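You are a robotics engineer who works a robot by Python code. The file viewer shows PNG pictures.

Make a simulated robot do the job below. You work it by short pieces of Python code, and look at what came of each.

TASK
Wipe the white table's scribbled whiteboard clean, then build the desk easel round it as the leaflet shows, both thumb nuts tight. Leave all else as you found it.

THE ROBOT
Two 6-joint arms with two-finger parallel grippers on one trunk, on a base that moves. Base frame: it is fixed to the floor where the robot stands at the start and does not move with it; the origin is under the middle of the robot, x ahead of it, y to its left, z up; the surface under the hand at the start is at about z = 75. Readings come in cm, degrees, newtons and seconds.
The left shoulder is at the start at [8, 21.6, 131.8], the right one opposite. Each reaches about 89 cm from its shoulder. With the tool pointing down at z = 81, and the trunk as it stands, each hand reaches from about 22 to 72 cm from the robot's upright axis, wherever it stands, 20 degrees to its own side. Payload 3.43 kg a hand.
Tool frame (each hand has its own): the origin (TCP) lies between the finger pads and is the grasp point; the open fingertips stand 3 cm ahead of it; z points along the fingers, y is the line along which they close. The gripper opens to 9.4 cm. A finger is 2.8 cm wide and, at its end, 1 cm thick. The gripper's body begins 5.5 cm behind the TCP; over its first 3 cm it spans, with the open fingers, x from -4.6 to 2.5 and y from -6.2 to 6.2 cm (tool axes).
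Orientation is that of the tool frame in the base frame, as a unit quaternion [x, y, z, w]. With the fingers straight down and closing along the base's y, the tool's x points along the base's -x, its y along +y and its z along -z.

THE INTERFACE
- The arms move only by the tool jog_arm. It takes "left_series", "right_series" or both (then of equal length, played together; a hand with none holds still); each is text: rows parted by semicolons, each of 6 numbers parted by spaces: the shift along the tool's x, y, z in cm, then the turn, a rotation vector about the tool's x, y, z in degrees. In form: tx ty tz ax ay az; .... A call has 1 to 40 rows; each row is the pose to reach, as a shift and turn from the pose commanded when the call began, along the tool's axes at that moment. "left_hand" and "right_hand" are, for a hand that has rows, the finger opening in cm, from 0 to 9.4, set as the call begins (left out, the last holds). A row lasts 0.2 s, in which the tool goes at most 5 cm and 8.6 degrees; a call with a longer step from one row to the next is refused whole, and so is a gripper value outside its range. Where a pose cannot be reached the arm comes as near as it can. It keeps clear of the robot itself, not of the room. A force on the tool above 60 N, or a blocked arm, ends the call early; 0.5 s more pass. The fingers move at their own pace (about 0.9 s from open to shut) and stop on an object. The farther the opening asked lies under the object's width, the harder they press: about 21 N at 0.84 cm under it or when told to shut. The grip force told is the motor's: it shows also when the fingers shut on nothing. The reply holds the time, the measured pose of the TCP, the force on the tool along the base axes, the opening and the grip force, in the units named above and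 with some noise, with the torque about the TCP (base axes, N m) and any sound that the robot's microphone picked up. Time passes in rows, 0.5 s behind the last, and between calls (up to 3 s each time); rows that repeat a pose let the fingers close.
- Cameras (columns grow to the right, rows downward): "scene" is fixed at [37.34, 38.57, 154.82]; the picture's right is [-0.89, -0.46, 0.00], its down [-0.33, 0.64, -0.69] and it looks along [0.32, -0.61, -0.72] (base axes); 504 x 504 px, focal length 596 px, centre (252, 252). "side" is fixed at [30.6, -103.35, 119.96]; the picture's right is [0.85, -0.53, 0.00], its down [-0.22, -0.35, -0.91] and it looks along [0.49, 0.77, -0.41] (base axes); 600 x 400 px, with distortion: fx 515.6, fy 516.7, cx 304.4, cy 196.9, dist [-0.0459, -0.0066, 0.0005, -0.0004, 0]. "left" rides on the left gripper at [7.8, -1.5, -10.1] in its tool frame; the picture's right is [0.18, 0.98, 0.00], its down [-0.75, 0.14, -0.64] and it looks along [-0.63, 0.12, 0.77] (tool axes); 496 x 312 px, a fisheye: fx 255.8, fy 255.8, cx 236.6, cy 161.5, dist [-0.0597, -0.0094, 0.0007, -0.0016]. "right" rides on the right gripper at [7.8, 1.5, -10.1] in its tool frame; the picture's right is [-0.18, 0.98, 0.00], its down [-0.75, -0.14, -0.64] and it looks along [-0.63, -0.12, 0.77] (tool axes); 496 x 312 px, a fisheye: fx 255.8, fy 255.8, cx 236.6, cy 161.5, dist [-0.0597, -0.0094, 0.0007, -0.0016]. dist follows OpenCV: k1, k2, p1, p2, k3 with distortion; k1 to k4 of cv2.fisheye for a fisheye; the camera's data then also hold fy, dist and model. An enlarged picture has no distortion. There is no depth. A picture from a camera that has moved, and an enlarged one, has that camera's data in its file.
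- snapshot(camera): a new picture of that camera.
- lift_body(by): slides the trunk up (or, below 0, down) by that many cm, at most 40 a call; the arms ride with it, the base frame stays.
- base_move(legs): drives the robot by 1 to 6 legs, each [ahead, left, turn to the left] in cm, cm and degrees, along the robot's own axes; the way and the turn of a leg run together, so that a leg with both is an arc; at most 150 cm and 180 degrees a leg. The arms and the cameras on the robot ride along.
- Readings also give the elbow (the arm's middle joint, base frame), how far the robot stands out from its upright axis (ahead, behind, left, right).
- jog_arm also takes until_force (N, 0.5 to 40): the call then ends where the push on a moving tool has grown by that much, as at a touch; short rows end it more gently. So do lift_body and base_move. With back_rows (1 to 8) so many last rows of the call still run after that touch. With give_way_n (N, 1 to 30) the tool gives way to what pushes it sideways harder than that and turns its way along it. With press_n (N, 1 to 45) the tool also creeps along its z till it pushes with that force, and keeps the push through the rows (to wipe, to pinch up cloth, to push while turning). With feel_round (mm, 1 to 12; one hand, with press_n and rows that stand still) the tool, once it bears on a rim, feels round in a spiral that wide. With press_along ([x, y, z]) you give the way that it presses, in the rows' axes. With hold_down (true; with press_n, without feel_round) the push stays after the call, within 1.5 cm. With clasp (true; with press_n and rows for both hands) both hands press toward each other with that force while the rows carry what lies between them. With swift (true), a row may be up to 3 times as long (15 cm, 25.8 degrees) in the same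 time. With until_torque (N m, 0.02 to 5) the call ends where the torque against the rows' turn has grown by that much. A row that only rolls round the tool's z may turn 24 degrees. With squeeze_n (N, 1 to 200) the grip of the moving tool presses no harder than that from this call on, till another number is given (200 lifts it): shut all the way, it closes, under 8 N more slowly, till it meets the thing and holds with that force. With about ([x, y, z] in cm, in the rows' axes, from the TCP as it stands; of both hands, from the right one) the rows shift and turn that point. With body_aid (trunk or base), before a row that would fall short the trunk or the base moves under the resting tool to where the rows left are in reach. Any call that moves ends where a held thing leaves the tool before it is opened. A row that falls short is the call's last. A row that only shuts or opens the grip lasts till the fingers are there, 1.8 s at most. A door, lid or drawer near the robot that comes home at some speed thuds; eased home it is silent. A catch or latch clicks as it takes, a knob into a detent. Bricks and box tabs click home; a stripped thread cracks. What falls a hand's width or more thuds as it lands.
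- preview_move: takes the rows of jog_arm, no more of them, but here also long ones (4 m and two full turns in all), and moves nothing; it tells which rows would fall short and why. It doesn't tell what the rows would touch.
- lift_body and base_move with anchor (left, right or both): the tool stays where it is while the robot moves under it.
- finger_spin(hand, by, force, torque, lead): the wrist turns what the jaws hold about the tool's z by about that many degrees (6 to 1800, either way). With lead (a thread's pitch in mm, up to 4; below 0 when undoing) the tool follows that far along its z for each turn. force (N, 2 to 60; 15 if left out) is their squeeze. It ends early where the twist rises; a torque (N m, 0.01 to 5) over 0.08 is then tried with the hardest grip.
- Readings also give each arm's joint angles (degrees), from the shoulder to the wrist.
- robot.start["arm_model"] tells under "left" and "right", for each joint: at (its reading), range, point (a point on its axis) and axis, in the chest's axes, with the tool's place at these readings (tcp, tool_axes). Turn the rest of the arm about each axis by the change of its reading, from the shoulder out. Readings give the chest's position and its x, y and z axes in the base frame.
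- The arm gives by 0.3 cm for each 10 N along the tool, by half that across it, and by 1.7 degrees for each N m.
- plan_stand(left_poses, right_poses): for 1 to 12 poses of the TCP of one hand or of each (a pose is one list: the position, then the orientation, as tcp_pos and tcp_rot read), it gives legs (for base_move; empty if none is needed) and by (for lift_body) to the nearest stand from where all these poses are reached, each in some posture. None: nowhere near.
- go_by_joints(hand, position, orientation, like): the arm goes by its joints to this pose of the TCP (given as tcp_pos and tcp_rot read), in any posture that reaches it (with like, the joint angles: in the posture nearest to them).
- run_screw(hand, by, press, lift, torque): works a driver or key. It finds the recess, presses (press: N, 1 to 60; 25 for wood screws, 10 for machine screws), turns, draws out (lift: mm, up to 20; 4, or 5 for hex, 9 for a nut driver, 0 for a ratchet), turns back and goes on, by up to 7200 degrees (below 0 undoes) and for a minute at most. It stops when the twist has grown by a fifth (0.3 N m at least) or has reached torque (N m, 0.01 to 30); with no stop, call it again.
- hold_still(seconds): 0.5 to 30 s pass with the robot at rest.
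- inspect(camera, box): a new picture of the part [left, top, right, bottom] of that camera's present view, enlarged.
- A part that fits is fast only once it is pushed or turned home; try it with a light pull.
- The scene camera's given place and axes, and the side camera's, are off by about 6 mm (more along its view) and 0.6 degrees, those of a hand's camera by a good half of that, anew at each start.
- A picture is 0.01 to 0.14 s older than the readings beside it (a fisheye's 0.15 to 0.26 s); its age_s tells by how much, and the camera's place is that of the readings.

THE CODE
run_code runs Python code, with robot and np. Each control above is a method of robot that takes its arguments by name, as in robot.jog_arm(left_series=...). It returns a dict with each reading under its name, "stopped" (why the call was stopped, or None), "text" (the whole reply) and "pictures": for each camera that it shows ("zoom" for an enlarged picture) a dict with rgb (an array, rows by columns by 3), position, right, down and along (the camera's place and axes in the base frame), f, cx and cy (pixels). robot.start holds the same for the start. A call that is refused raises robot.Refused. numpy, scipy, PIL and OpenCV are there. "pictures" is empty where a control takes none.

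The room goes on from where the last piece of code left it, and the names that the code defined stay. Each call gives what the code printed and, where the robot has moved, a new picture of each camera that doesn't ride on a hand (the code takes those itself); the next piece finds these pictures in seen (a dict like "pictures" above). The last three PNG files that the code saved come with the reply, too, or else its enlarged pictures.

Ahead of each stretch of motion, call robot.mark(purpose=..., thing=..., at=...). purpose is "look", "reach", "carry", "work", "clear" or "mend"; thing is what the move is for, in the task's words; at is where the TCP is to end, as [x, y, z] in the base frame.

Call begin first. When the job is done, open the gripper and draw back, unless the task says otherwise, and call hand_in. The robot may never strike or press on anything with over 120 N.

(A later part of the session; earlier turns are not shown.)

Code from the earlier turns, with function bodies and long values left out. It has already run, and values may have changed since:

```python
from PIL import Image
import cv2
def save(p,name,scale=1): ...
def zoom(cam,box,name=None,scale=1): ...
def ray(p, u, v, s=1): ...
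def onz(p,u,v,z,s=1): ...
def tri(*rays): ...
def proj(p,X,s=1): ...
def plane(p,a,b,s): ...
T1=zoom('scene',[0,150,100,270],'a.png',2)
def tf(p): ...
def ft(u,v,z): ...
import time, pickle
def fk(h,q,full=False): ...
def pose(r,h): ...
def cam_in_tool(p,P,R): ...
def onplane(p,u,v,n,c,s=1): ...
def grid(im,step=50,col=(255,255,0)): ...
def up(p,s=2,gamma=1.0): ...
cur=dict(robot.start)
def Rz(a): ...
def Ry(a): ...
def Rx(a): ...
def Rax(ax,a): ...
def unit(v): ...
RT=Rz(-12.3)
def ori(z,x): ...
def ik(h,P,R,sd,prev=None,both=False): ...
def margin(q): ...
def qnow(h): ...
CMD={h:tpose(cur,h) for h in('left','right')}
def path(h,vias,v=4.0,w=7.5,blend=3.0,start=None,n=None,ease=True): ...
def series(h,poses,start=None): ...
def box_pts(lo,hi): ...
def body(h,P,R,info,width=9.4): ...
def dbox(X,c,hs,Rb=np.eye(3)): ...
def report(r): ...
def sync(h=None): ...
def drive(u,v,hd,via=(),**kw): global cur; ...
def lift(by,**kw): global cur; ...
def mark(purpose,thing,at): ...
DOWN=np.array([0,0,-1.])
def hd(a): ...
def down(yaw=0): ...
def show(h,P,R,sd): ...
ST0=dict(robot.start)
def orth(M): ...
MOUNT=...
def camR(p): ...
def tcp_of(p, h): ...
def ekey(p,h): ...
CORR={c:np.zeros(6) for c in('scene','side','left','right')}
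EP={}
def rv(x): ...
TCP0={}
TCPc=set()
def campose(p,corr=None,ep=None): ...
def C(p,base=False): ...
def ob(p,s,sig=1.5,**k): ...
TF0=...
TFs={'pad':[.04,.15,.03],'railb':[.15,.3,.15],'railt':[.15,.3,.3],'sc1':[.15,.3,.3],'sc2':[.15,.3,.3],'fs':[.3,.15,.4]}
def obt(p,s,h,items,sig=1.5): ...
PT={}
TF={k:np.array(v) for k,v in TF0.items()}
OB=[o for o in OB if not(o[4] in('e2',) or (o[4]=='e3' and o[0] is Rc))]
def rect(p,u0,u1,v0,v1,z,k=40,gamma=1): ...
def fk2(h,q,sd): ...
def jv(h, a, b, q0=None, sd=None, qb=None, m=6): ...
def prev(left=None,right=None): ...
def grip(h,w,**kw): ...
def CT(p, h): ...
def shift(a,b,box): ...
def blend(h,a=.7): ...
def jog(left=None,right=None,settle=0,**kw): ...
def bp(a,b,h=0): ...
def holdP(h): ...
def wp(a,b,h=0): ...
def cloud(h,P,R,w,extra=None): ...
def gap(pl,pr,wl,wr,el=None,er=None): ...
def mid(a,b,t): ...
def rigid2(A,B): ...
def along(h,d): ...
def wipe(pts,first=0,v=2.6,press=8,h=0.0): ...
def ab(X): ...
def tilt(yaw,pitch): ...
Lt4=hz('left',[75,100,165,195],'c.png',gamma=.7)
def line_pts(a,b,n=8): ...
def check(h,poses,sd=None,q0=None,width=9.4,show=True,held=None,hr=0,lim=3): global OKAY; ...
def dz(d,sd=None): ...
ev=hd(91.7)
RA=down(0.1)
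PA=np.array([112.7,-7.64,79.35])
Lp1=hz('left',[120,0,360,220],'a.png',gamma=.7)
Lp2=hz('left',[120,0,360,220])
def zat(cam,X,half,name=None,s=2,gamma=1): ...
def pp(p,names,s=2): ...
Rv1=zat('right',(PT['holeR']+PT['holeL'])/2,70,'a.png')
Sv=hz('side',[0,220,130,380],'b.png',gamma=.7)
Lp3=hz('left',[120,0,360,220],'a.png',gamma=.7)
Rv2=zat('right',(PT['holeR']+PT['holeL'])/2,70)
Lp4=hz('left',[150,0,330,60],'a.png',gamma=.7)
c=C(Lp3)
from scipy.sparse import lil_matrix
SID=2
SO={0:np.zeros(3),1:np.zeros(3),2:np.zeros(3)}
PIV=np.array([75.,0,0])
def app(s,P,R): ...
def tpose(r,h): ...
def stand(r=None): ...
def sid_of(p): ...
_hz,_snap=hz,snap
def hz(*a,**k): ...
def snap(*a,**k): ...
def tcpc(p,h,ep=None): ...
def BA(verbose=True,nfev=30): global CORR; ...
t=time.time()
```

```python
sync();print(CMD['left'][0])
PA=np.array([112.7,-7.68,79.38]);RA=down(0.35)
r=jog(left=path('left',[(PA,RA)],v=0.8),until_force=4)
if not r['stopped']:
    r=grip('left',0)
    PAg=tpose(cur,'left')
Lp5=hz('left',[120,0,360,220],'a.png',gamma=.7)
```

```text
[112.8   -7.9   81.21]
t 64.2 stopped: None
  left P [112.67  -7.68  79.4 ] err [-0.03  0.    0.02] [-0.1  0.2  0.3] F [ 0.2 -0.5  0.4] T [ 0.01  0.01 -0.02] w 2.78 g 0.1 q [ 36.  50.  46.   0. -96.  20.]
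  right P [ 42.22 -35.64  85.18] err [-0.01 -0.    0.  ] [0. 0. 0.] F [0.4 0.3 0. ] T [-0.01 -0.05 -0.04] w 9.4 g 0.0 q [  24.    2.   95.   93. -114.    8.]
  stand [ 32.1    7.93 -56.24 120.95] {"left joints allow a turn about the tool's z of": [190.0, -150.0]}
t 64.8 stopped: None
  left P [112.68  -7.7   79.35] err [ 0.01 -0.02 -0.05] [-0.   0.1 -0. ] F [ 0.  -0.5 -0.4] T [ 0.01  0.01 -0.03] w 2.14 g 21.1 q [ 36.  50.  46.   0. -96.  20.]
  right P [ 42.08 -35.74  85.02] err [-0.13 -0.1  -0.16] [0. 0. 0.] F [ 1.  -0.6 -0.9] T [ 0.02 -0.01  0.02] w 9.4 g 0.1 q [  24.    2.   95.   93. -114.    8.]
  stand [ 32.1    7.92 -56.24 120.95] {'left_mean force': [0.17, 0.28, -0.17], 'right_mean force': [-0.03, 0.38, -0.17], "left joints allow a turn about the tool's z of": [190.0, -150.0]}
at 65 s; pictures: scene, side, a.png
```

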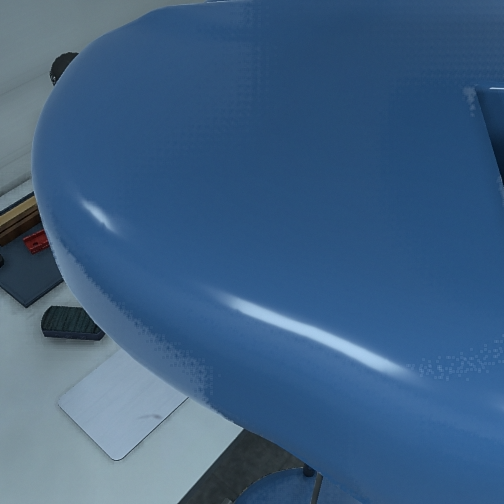

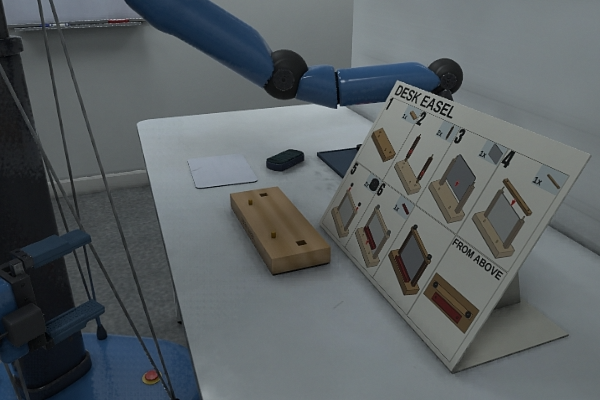

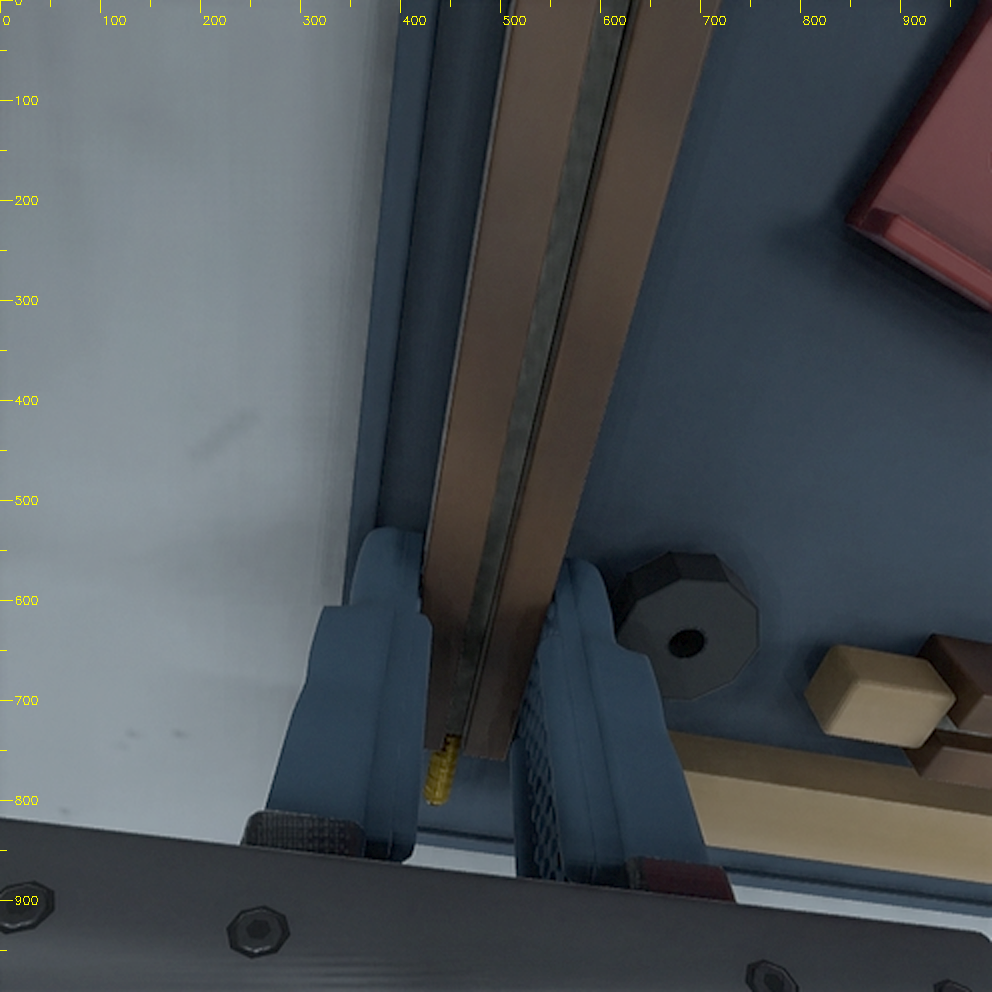

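```python
P,R=PAg
sh=np.array([100.8,-7.65,76.72]);print('shoulder in tool',R.T@(sh-P))
tipA=np.array([11.88+2.3,0,2.63]);postA=line_pts(tipA,[-5.0,0,2.63],12)
RI=ori(-ev,DOWN);PI=PT['holeR']*[1,1,0]+[0,0,78.33+0.9]-RI@tipA
mark('carry','post',PI)
r=lift(11)
Lp6=hz('left',[120,0,360,220]);print('in-hand shift',shift(Lp5,Lp6,(205,330,260,410)),shift(Lp5,Lp6,(245,0,345,120)))
p2=path('left',[mid(CMD['left'],(np.array([80,-5,96.]),RI),.999),(PI+[0,0,2],RI),(PI,RI)]);q=check('left',p2,width=2.2,held=postA,hr=1.1)
if OKAY:
    r=jog(left=p2,settle=2)
    Sa=zat('side',PT['holeR']+[0,0,2],33,'a.png');Rv3=zat('right',PT['holeR']+[0,0,2],40,'b.png');Lp7=hz('left',[120,0,360,220],'c.png',gamma=.7)
```

```text
shoulder in tool [11.87  0.2   2.7 ]
t 66.7 stopped: None
  left P [112.86  -7.7   90.23] err [0. 0. 0.] [0. 0. 0.] F [ 0.1 -0.1 -1. ] T [ 0.01 -0.04  0.  ] w 2.14 g 20.8 q [ 36.  50.  46.   0. -96.  20.]
  right P [ 42.11 -35.71  96.08] err [0. 0. 0.] [0. 0. 0.] F [ 0.2 -0.1 -0.3] T [ 0.02 -0.02  0.01] w 9.4 g 0.0 q [  24.    2.   95.   93. -114.    8.]
  stand [ 32.15   8.   -56.24 131.72] {}
in-hand shift ((-0.018426350952513104, -0.8035292352600152), 0.043190451065699256) ((-0.09588081564444906, -0.09918439663718459), 0.7646598947842916)
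left rows 23 margin 15.7 reach 3.9 maxstep [ 9.  7. 13.  7.  9.  9.]
  qmin [ 20. -19.  51.   1. -99. -87.] qmax [ 60.  47. 118.  89. -52.  19.] qend [ 20. -15. 108.  88. -52. -87.]
  near {('held', 'base'): (-0.2, 22)}
t 70.2 stopped: None
  left P [86.24 -5.34 95.08] err [10.25 17.09  1.67] [12.6 13.4 12.9] F [ 0.2 -0.4 -0.5] T [ 0.03 -0.   -0.04] w 2.14 g 21.2 q [ 58. -13. 118.  73. -83. -61.]
  right P [ 42.12 -35.77  96.05] err [ 0.01 -0.07 -0.03] [0. 0. 0.] F [-0.  -0.7 -0.4] T [-0.    0.01 -0.02] w 9.4 g 0.0 q [  24.    2.   95.   93. -114.    8.]
  stand [ 32.14   8.   -56.24 131.72] {'left hand out of reach, approached as far as the arm can': "row 15 (row 15: the arm would meet the robot's body; short by 1.3 cm and 4.0 degrees)", "left joints allow a turn about the tool's z of": [110.0, -230.0]}
at 70 s; pictures: scene, side, a.png, b.png, c.png
```

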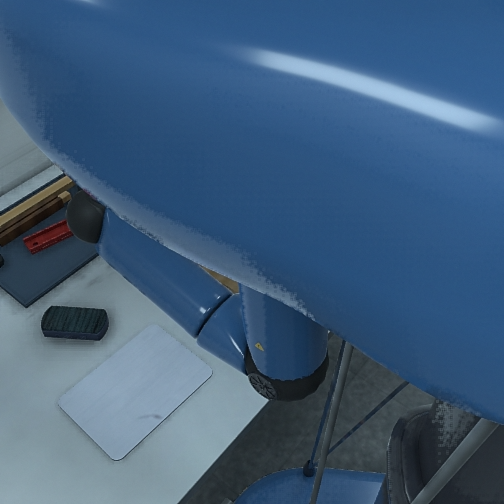

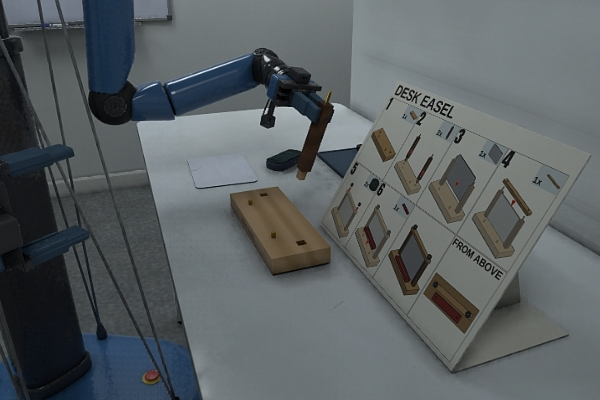

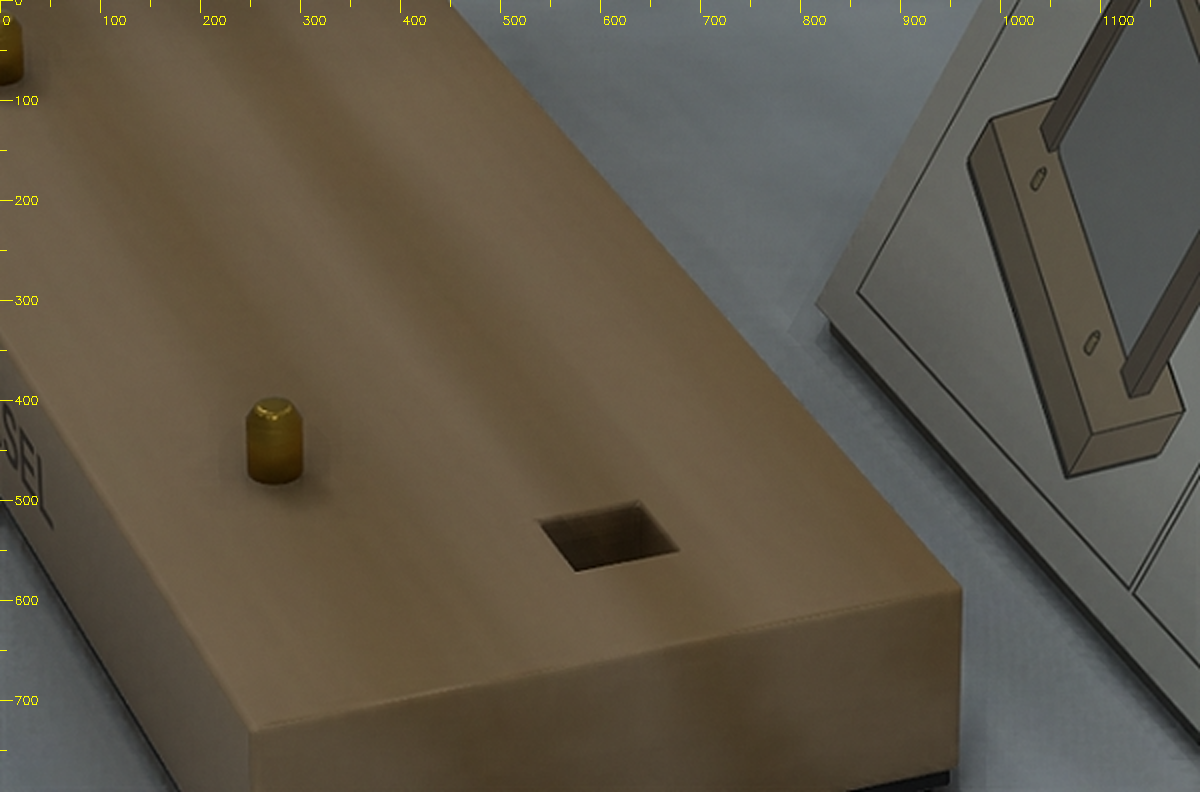

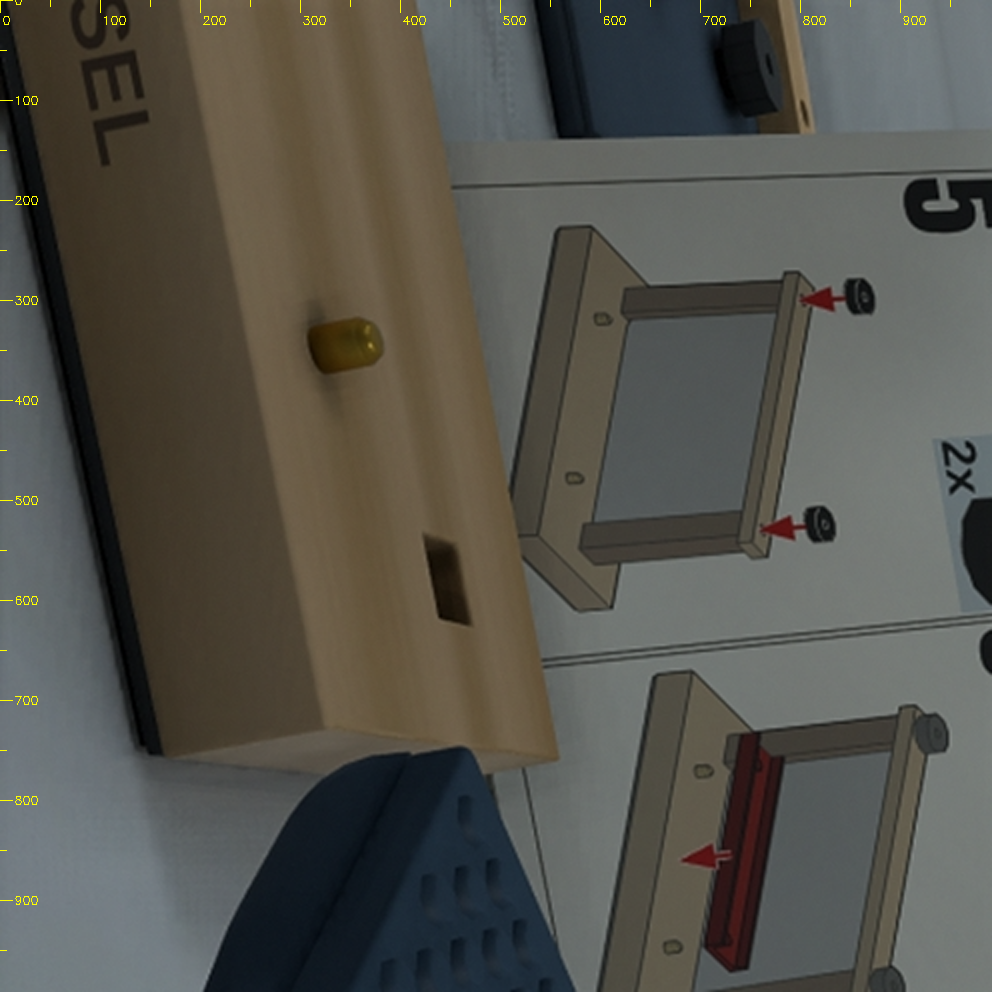

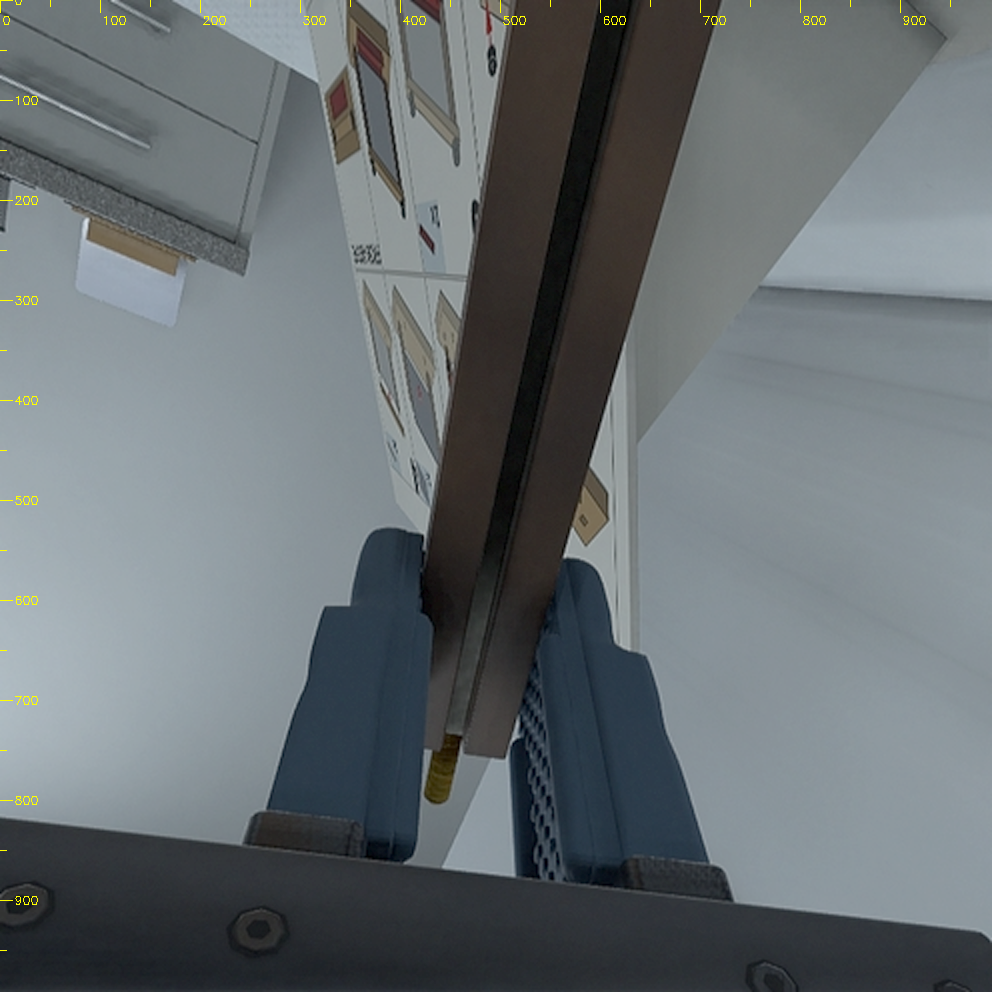

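```python
sync()
def prev(left=None,right=None):
    a={};n=max(len(left or []),len(right or []))
    for h,ps in(('left',left),('right',right)):
        if ps: a[h+'_series']=series(h,list(ps)+[ps[-1]]*(n-len(ps)))
    t=robot.preview_move(**a)['text'];print('preview:',t);return t.startswith('every')
J=jv('left',CMD['left'],(PI+[0,0,2],RI))
p2=path('left',J+[(PI,RI)],blend=2);q=check('left',p2,width=2.2,held=postA,hr=1.1,lim=5)
prev(p2+[(PI-[0,0,3.3],RI),(PI+[0,5,-3.3],RI)])
```

```text
left rows 8 margin 29.6 reach 22.2 maxstep [7. 0. 3. 3. 5. 5.]
  qmin [ 20. -15. 108.  74. -81. -87.] qmax [ 56. -13. 117.  88. -52. -62.] qend [ 20. -15. 108.  88. -52. -87.]
  near {('held', 'table'): (3.1, 7), ('held', 'base'): (-0.2, 7), ('held', 'leaf'): (3.0, 2), ('cam', 'base'): (4.0, 7)}
preview: left hand would fall short: row 1, 2, 3, 4, 5, 6, 7, 8, 9, 10 (row 1: the arm would meet the robot's body; short by 0.9 cm and 1.0 degrees; the last pose is in reach with the trunk moved by 5.0 cm; with body_aid the robot looks for a place from which the rows are in reach)
at 70 s; pictures: scene, side
```

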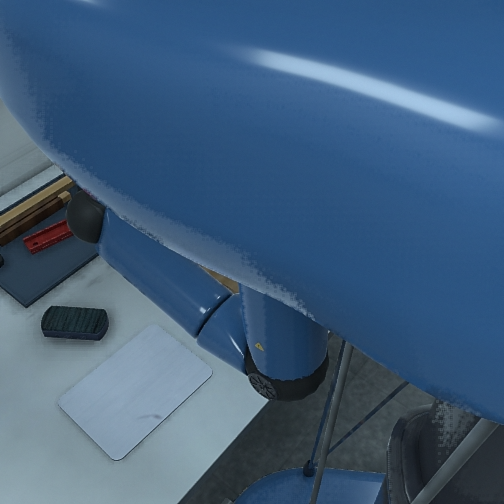

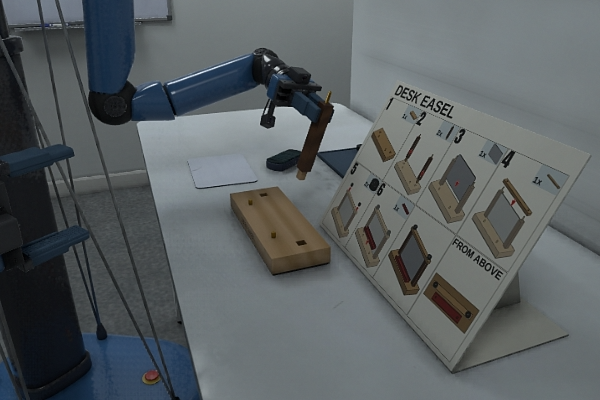

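```python
import re
qc=qnow('left');sd=stand()
for q1 in(-20,0,10,20,30,45,60):
    qs=[qc+[0,12,-10,0,0,0],np.r_[(qc[0]+q1)/2,0,100,qc[3:]],np.r_[q1,0,100,qc[3:]]]+[np.r_[q1,q2,100,qc[3:]] for q2 in range(-4,-42,-2)]
    t=robot.preview_move(left_series=series('left',[fk2('left',q,sd) for q in qs]))['text']
    m=re.search(r'row (\d+)',t);print(q1,qs[int(m.group(1))-1][1] if m else 'ok',t[t.find('('):][:70])
for d in(0,5,10,15):
    print(d,[ik('left',P,RI,dz(d),qc)[0].round() for P in(PI+[0,0,2],PI-[0,0,3.2],PI+[0,4,-3.2],PI+[0,4,6])])
```

```text
-20 -34.0 (row 19: the arm would meet the robot's body; short by 2.0 cm and 2.0 
0 -40.0 (row 22: the arm would meet the robot's body; short by 1.7 cm and 2.0 
10 ok h
20 -28.0 (row 16: the arm would meet the robot's body; short by 2.2 cm and 2.0 
30 -20.0 (row 12: the arm would meet the robot's body; short by 1.8 cm and 2.0 
45 -14.0 (row 9: the arm would meet the robot's body; short by 0.4 cm and 0.0 d
60 -14.0 (row 9: the arm would meet the robot's body; short by 1.3 cm and 1.0 d
0 [array([ 20., -15., 111.,  85., -52., -83.]), array([ 20., -15., 101.,  93., -52., -94.]), array([ 28., -18., 104.,  92., -60., -95.]), array([ 28., -19., 121.,  83., -61., -76.])]
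5 [array([ 20., -15., 102.,  92., -52., -94.]), array([  20.,  -13.,   90.,   99.,  -53., -105.]), array([  28.,  -16.,   93.,   97.,  -61., -105.]), array([ 28., -19., 112.,  88., -60., -86.])]
10 [array([  20.,  -13.,   91.,   99.,  -53., -105.]), array([  20.,   -9.,   78.,  106.,  -55., -117.]), array([  28.,  -13.,   81.,  102.,  -62., -115.]), array([ 28., -18., 102.,  93., -60., -96.])]
15 [array([  20.,  -10.,   78.,  106.,  -55., -116.]), array([  20.,   -4.,   62.,  113.,  -59., -129.]), array([  28.,   -8.,   65.,  107.,  -65., -126.]), array([  28.,  -16.,   91.,   98.,  -61., -106.])]
at 70 s; pictures: scene, side
```

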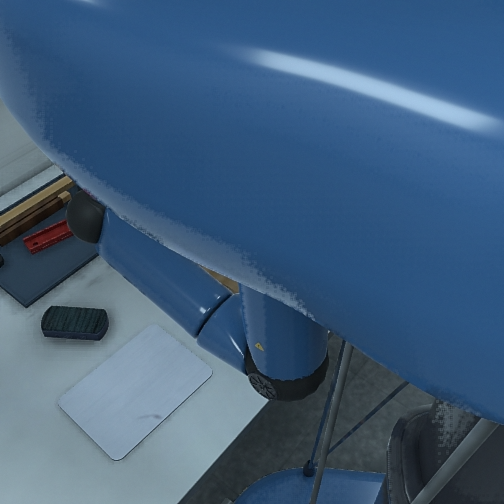

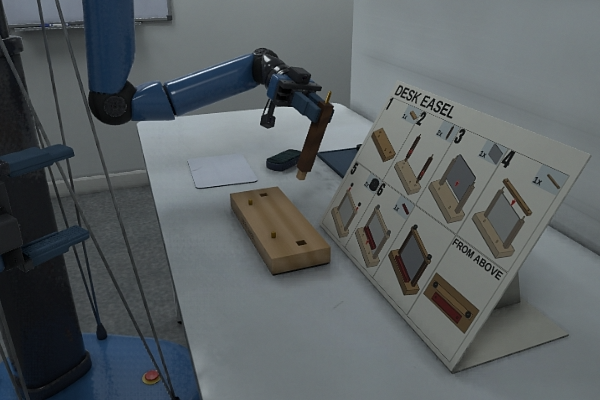

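```python
qe=ik('left',PI+[0,0,2],RI,sd,qc)[0]
vs=[fk2('left',np.array(q,float),sd) for q in([52,-11.3,115,77,-80,-66],[43,-11,113,81,-74,-73],[31,-13,111.5,84,-63,-79])]
p2=path('left',vs+[(PI+[0,0,2],RI),(PI,RI)],blend=1.5,v=3);q=check('left',p2,width=2.2,held=postA,hr=1.1,lim=5)
if prev(p2+[(PI-[0,0,3.3],RI),(PI+[0,3,-3.3],RI)]):
    r=jog(left=p2,settle=2)
    Sa=zat('side',PT['holeR']+[0,0,2],33,'a.png');Rv3=zat('right',PT['holeR']+[0,0,2],40,'b.png');Lp7=hz('left',[120,0,360,220])
```

```text
left rows 10 margin 29.9 reach 22.2 maxstep [5. 1. 2. 3. 5. 4.]
  qmin [ 20. -15. 108.  74. -82. -87.] qmax [ 56. -11. 117.  88. -52. -62.] qend [ 20. -15. 108.  88. -52. -87.]
  near {('held', 'table'): (3.1, 9), ('held', 'base'): (-0.2, 9), ('held', 'leaf'): (2.5, 3), ('cam', 'base'): (4.0, 9)}
preview: every row is in reach
t 72.6 stopped: None
  left P [ 75.85 -22.36  93.31] err [-0.14  0.06 -0.1 ] [ 0.5 -0.1 -0. ] F [ 0.4 -0.8 -0.2] T [-0.01 -0.    0.05] w 2.14 g 21.1 q [ 20. -16. 108.  87. -52. -86.]
  right P [ 42.12 -35.76  96.06] err [-0.    0.01  0.01] [0. 0. 0.] F [ 0.1 -1.1 -0.2] T [ 0.01 -0.02  0.  ] w 9.4 g 0.0 q [  24.    2.   95.   93. -114.    8.]
  stand [ 32.13   8.   -56.24 131.72] {'left_mean force': [0.63, 0.4, -0.99], 'right_mean force': [-0.46, -0.58, 0.22], "left joints allow a turn about the tool's z of": [80.0, -260.0]}
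at 73 s; pictures: scene, side, a.png, b.png
```

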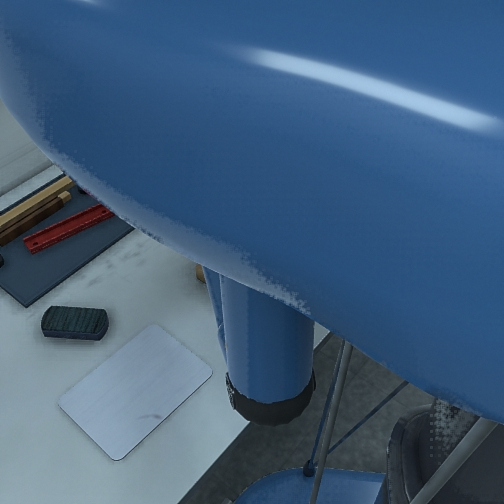

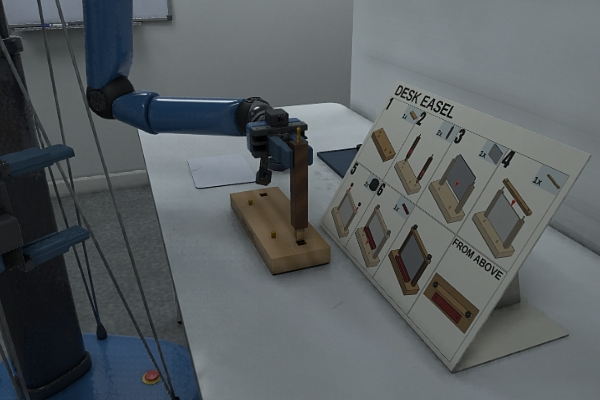

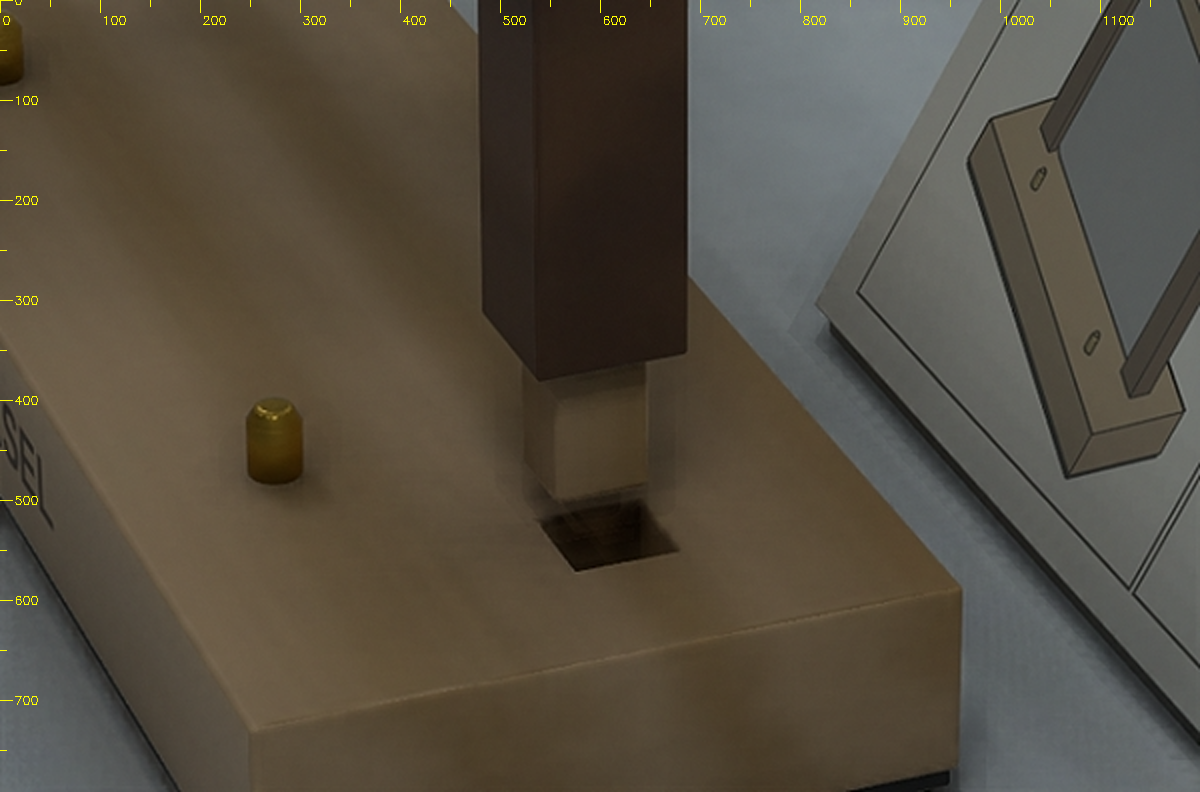

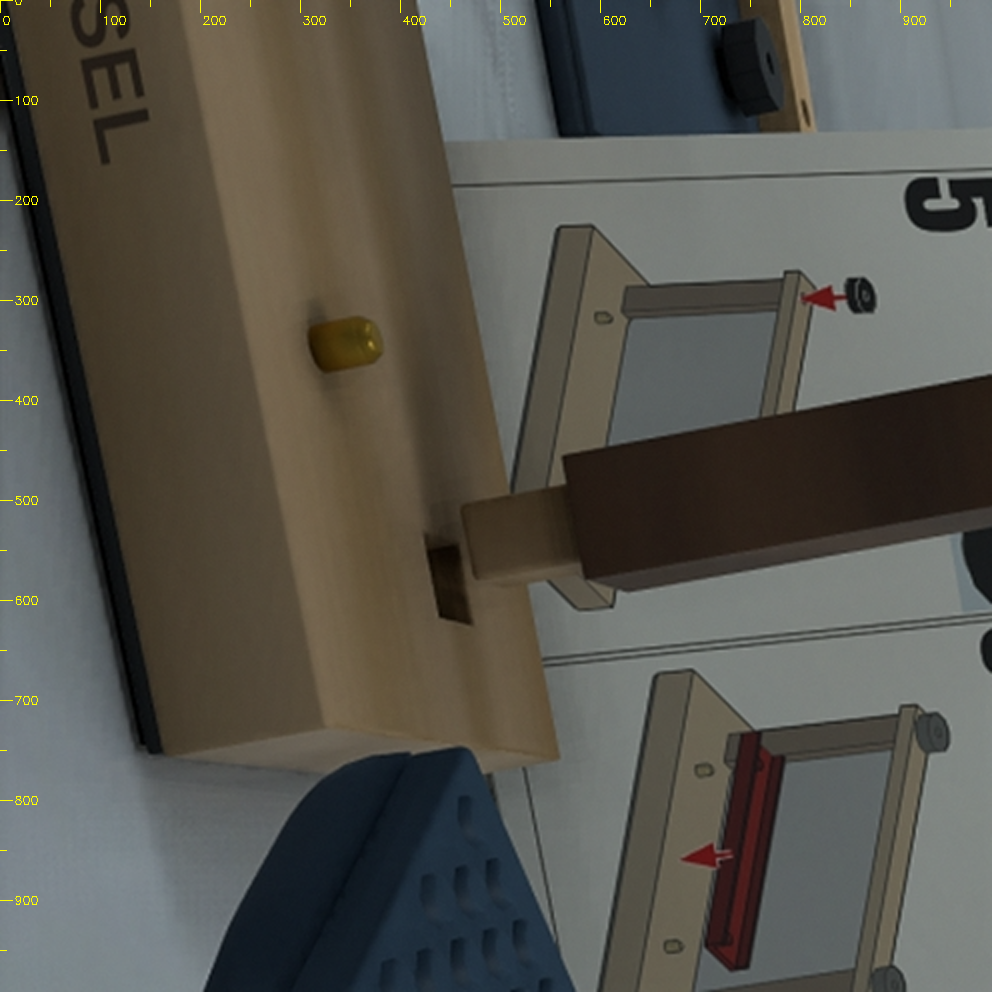

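```python
def tr(*obs_): return tri(*[ray(C(p),u,v,s) for p,u,v,s in obs_])
H=np.array([tr((Sa,*a,2),(Rv3,*b,2))[0] for a,b in[((538,521),(423,534)),((576,572),(439,617)),((680,550),(473,626)),((640,501),(457,542))]]);print(H,H.mean(0),np.linalg.norm(H-np.roll(H,1,0),axis=1))
Sh=np.array([tr((Sa,*a,2),(Rv3,*b,2))[0] for a,b in[((483,312),(562,456)),((539,381),(585,577)),((686,352),(625,591))]]);print(Sh,(Sh[0]+Sh[2])/2)
Tn=np.array([tr((Sa,*a,2),(Rv3,*b,2))[0] for a,b in[((524,458),(459,506)),((556,503),(473,579)),((648,484),(507,586))]]);print(Tn,(Tn[0]+Tn[2])/2)
P,R=tpose(cur,'left');print('pred tip',P+R@tipA,'axis',R[:,0])
Sa2=zat('side',P+R@[-2.5,0,2.6],33,'a.png',gamma=.8);Rv4=zat('right',P+R@[-2.5,0,2.6],40,'b.png',gamma=.8)
```

```text
[[ 75.28 -24.41  78.43]
 [ 75.32 -25.89  78.42]
 [ 76.84 -25.85  78.43]
 [ 76.82 -24.31  78.41]] [ 76.07 -25.12  78.42] [1.54 1.48 1.52 1.54]
[[ 74.77 -23.65  81.4 ]
 [ 74.87 -25.76  81.39]
 [ 76.99 -25.7   81.38]] [ 75.88 -24.67  81.39]
[[ 75.2  -24.06  79.23]
 [ 75.22 -25.36  79.22]
 [ 76.58 -25.32  79.28]] [ 75.89 -24.69  79.25]
pred tip [ 75.96 -24.86  79.11] axis [ 0.    0.01 -1.  ]
at 73 s; pictures: a.png, b.png
```

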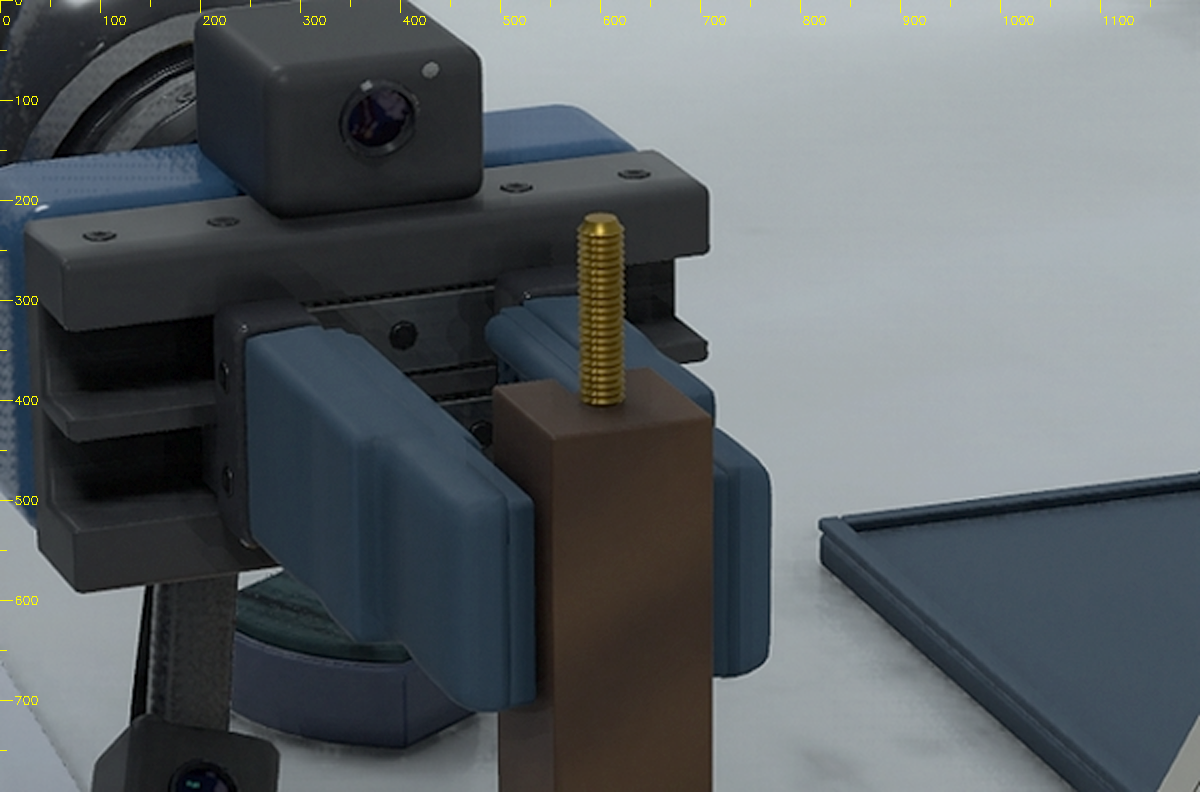

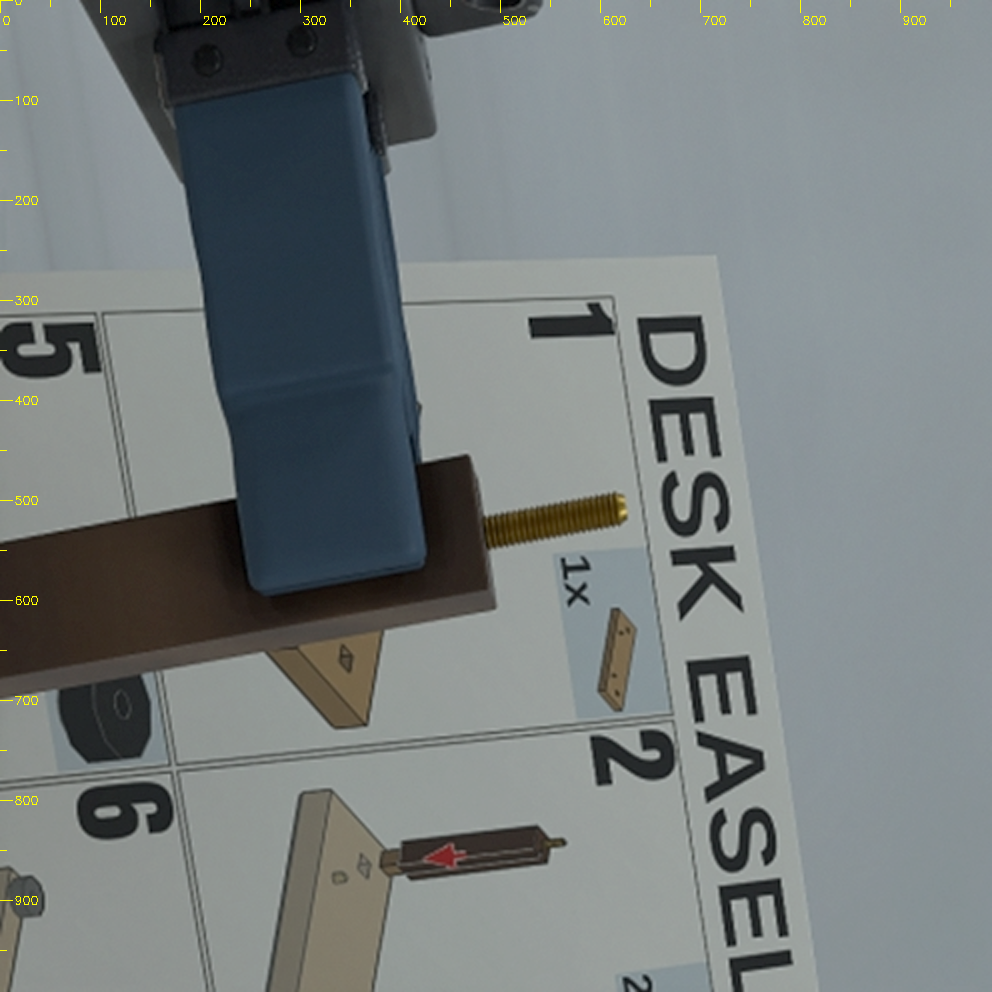

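```python
Tp=np.array([tr((Sa2,*a,2),(Rv4,*b,2))[0] for a,b in[((493,388),(470,455)),((554,438),(491,587)),((711,412),(495,608))]]);print(Tp,(Tp[0]+Tp[2])/2)
print('stud',tr((Sa2,601,219,2),(Rv4,624,507,2)))
top=(Tp[0]+Tp[2])/2;bot=(Sh[0]+Sh[2])/2;ax=unit(top-bot);print(ax,np.degrees(np.arcsin(ax[:2])),np.linalg.norm(top-bot))
print('yaw',[np.degrees(np.arctan2(*(X[2]-X[1])[:2][::-1])) for X in(H,Sh,Tn,Tp)],[np.degrees(np.arctan2(*(X[0]-X[1])[:2][::-1]))-90 for X in(H,Sh,Tn,Tp)])
```

```text
[[ 74.76 -23.7   95.67]
 [ 74.85 -25.83  95.67]
 [ 76.99 -25.73  95.68]] [ 75.87 -24.72  95.67]
stud (array([ 75.89, -24.72,  98.06]), [0.0, 0.0])
[-0. -0.  1.] [-0.04 -0.17] 14.277922253796143
yaw [np.float64(1.4593838710038933), np.float64(1.8047429329583222), np.float64(1.6853871544124153), np.float64(2.651888706321747)] [np.float64(1.601724632497607), np.float64(2.468774802644333), np.float64(0.880844549835686), np.float64(2.648114471031832)]
at 73 s; pictures: none, as the robot has not moved
```

```python
blend('left',.8);P,R=CMD['left']
def about(P,R,X,Q,d): return X+Q@(P-X)+np.array(d,float),Q@R
tg=about(P,R,bot,Rz(-0.5),[0.19,-0.44,-0.5])
r=jog(left=[mid(CMD['left'],tg,.6),tg],settle=1)
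Sa=zat('side',PT['holeR']+[0,0,1],33,'a.png',gamma=.8);Rv3=zat('right',PT['holeR']+[0,0,1],40,'b.png',gamma=.8)
```

```text
t 73.3 stopped: None
  left P [ 76.02 -22.92  92.86] err [-0.05 -0.11  0.04] [0.1 0.  0.2] F [ 0.1  0.  -0.1] T [ 0.01 -0.01 -0.01] w 2.14 g 21.4 q [ 20. -15. 106.  88. -52. -87.]
  right P [ 42.13 -35.78  96.05] err [ 0.01 -0.01 -0.01] [0. 0. 0.] F [ 0.2 -0.6  0.2] T [ 0.   -0.01  0.02] w 9.4 g 0.0 q [  24.    2.   95.   93. -114.    8.]
  stand [ 32.14   7.99 -56.24 131.72] {"left joints allow a turn about the tool's z of": [80.0, -260.0]}
at 73 s; pictures: scene, side, a.png, b.png
```

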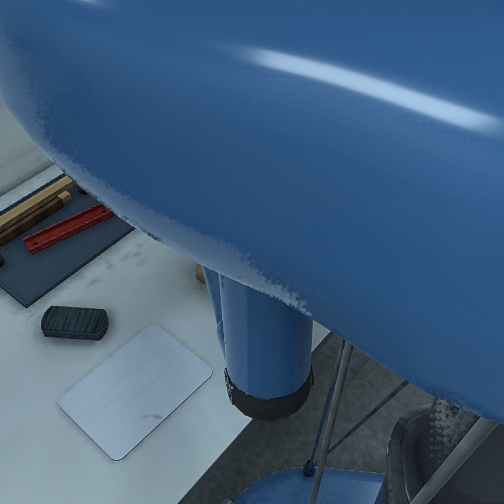

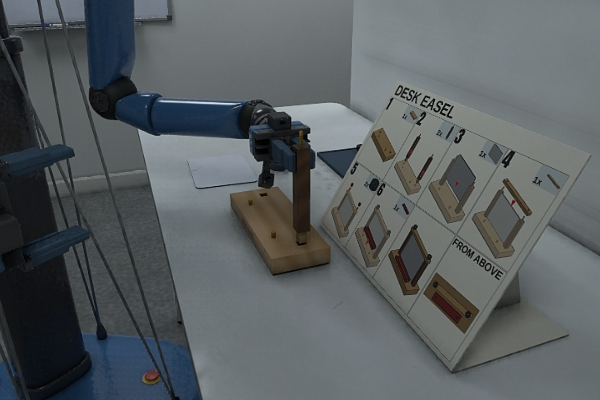

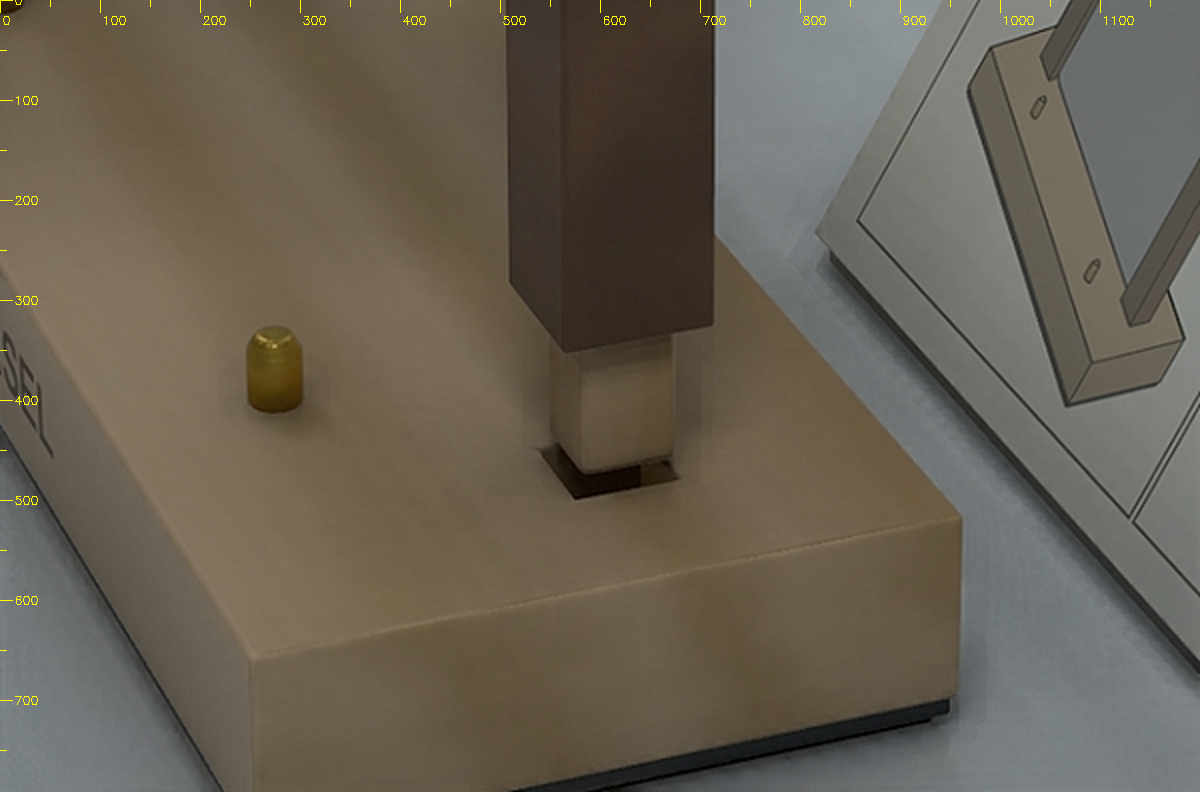

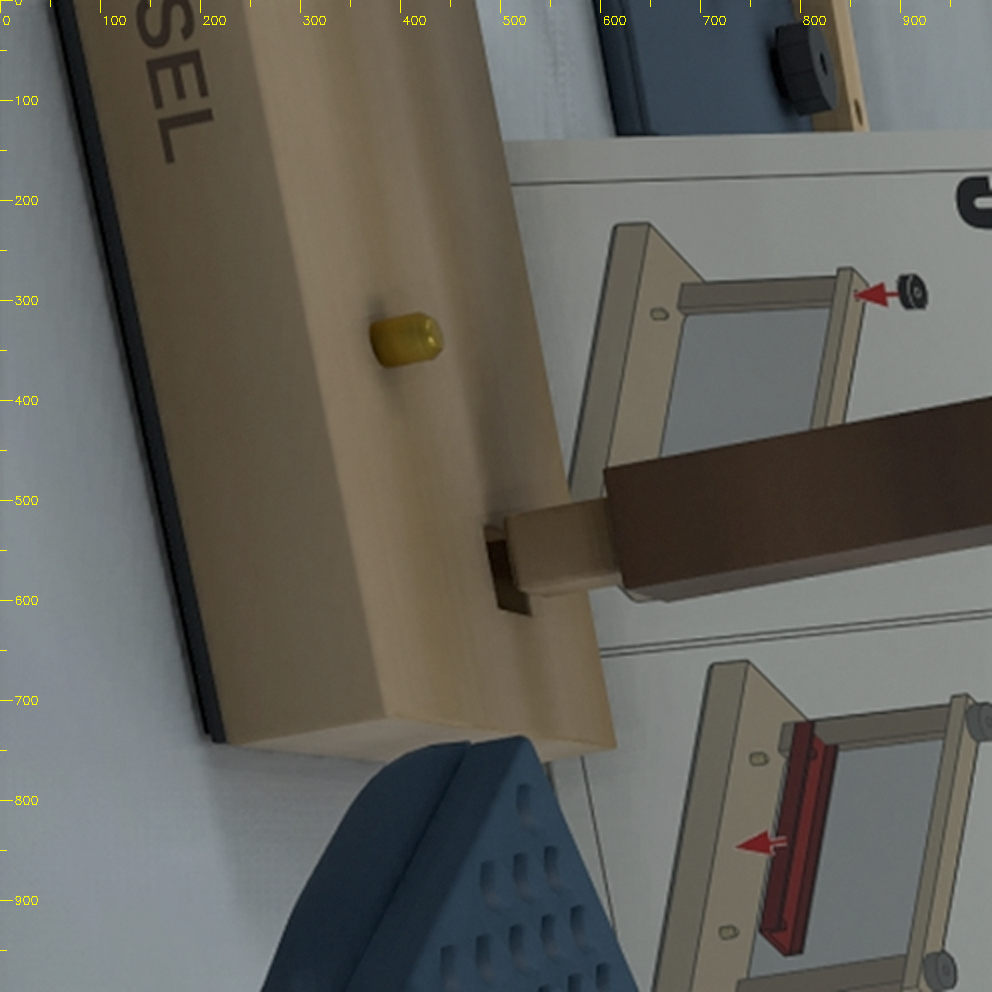

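```python
H=np.array([tr((Sa,*a,2),(Rv3,*b,2))[0] for a,b in[((538,449),(483,526)),((576,500),(498,608)),((680,478),(532,617))]]);hc=(H[0]+H[2])/2
Sh=np.array([tr((Sa,*a,2),(Rv3,*b,2))[0] for a,b in[((510,282),(603,468)),((566,352),(626,588)),((713,324),(666,602))]]);bot=(Sh[0]+Sh[2])/2
d=hc-bot;print(hc,bot,d)
P,R=CMD['left']
if np.abs(d[:2]).max()<0.2:
    P1=P+[d[0],d[1],-0.1];ps=[(P1,R)]+[(P1+[0,0,-k],R) for k in np.arange(0.2,-d[2]+0.6,0.22)]
    mark('work','post',P+d)
    r=jog(left=ps,until_force=10);print(r['text'][:300]);print('went',CMD['left'][0]-P)
    Sa=zat('side',PT['holeR']+[0,0,1],33,'a.png',gamma=.8)
```

```text
[ 76.06 -25.13  78.43] [ 76.19 -24.91  80.86] [-0.12 -0.22 -2.44]
at 73 s; pictures: none, as the robot has not moved
```

```python
print(H);print(Sh)
Tn=np.array([tr((Sa,*a,2),(Rv3,*b,2))[0] for a,b in[((551,428),(503,518)),((582,474),(516,590)),((674,456),(550,597))]]);print(Tn,(Tn[0]+Tn[2])/2)
def crop(p,box,s,name=None,gamma=.7,s0=2):
    # box in s0-scaled pixels
    im=up(p,s0*s,gamma);x0,y0,x1,y1=[int(b*s) for b in box];im=np.ascontiguousarray(im[y0:y1,x0:x1])
    stp=20 if s>=3 else 50
    for x in range(-(-box[0]//stp)*stp,box[2],stp): X=int((x+.5-box[0])*s);cv2.line(im,(X,0),(X,8),(255,255,0),1);cv2.putText(im,str(x),(X-10,20),0,.35,(255,255,0),1)
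    for y in range(-(-box[1]//stp)*stp,box[3],stp): Y=int((y+.5-box[1])*s);cv2.line(im,(0,Y),(8,Y),(255,255,0),1);cv2.putText(im,str(y),(10,Y+4),0,.35,(255,255,0),1)
    if name: Image.fromarray(im).save(name)
    return im
Image.fromarray(np.hstack([crop(Sa,(490,270,730,510),3),crop(Rv3,(460,420,700,660),3)])).save('a.png')
```

```text
[[ 75.28 -24.41  78.43]
 [ 75.32 -25.89  78.41]
 [ 76.84 -25.86  78.43]]
[[ 75.09 -23.86  80.87]
 [ 75.16 -26.01  80.86]
 [ 77.28 -25.97  80.86]]
[[ 75.52 -24.29  78.7 ]
 [ 75.51 -25.61  78.68]
 [ 76.86 -25.59  78.74]] [ 76.19 -24.94  78.72]
at 73 s; pictures: a.png
```

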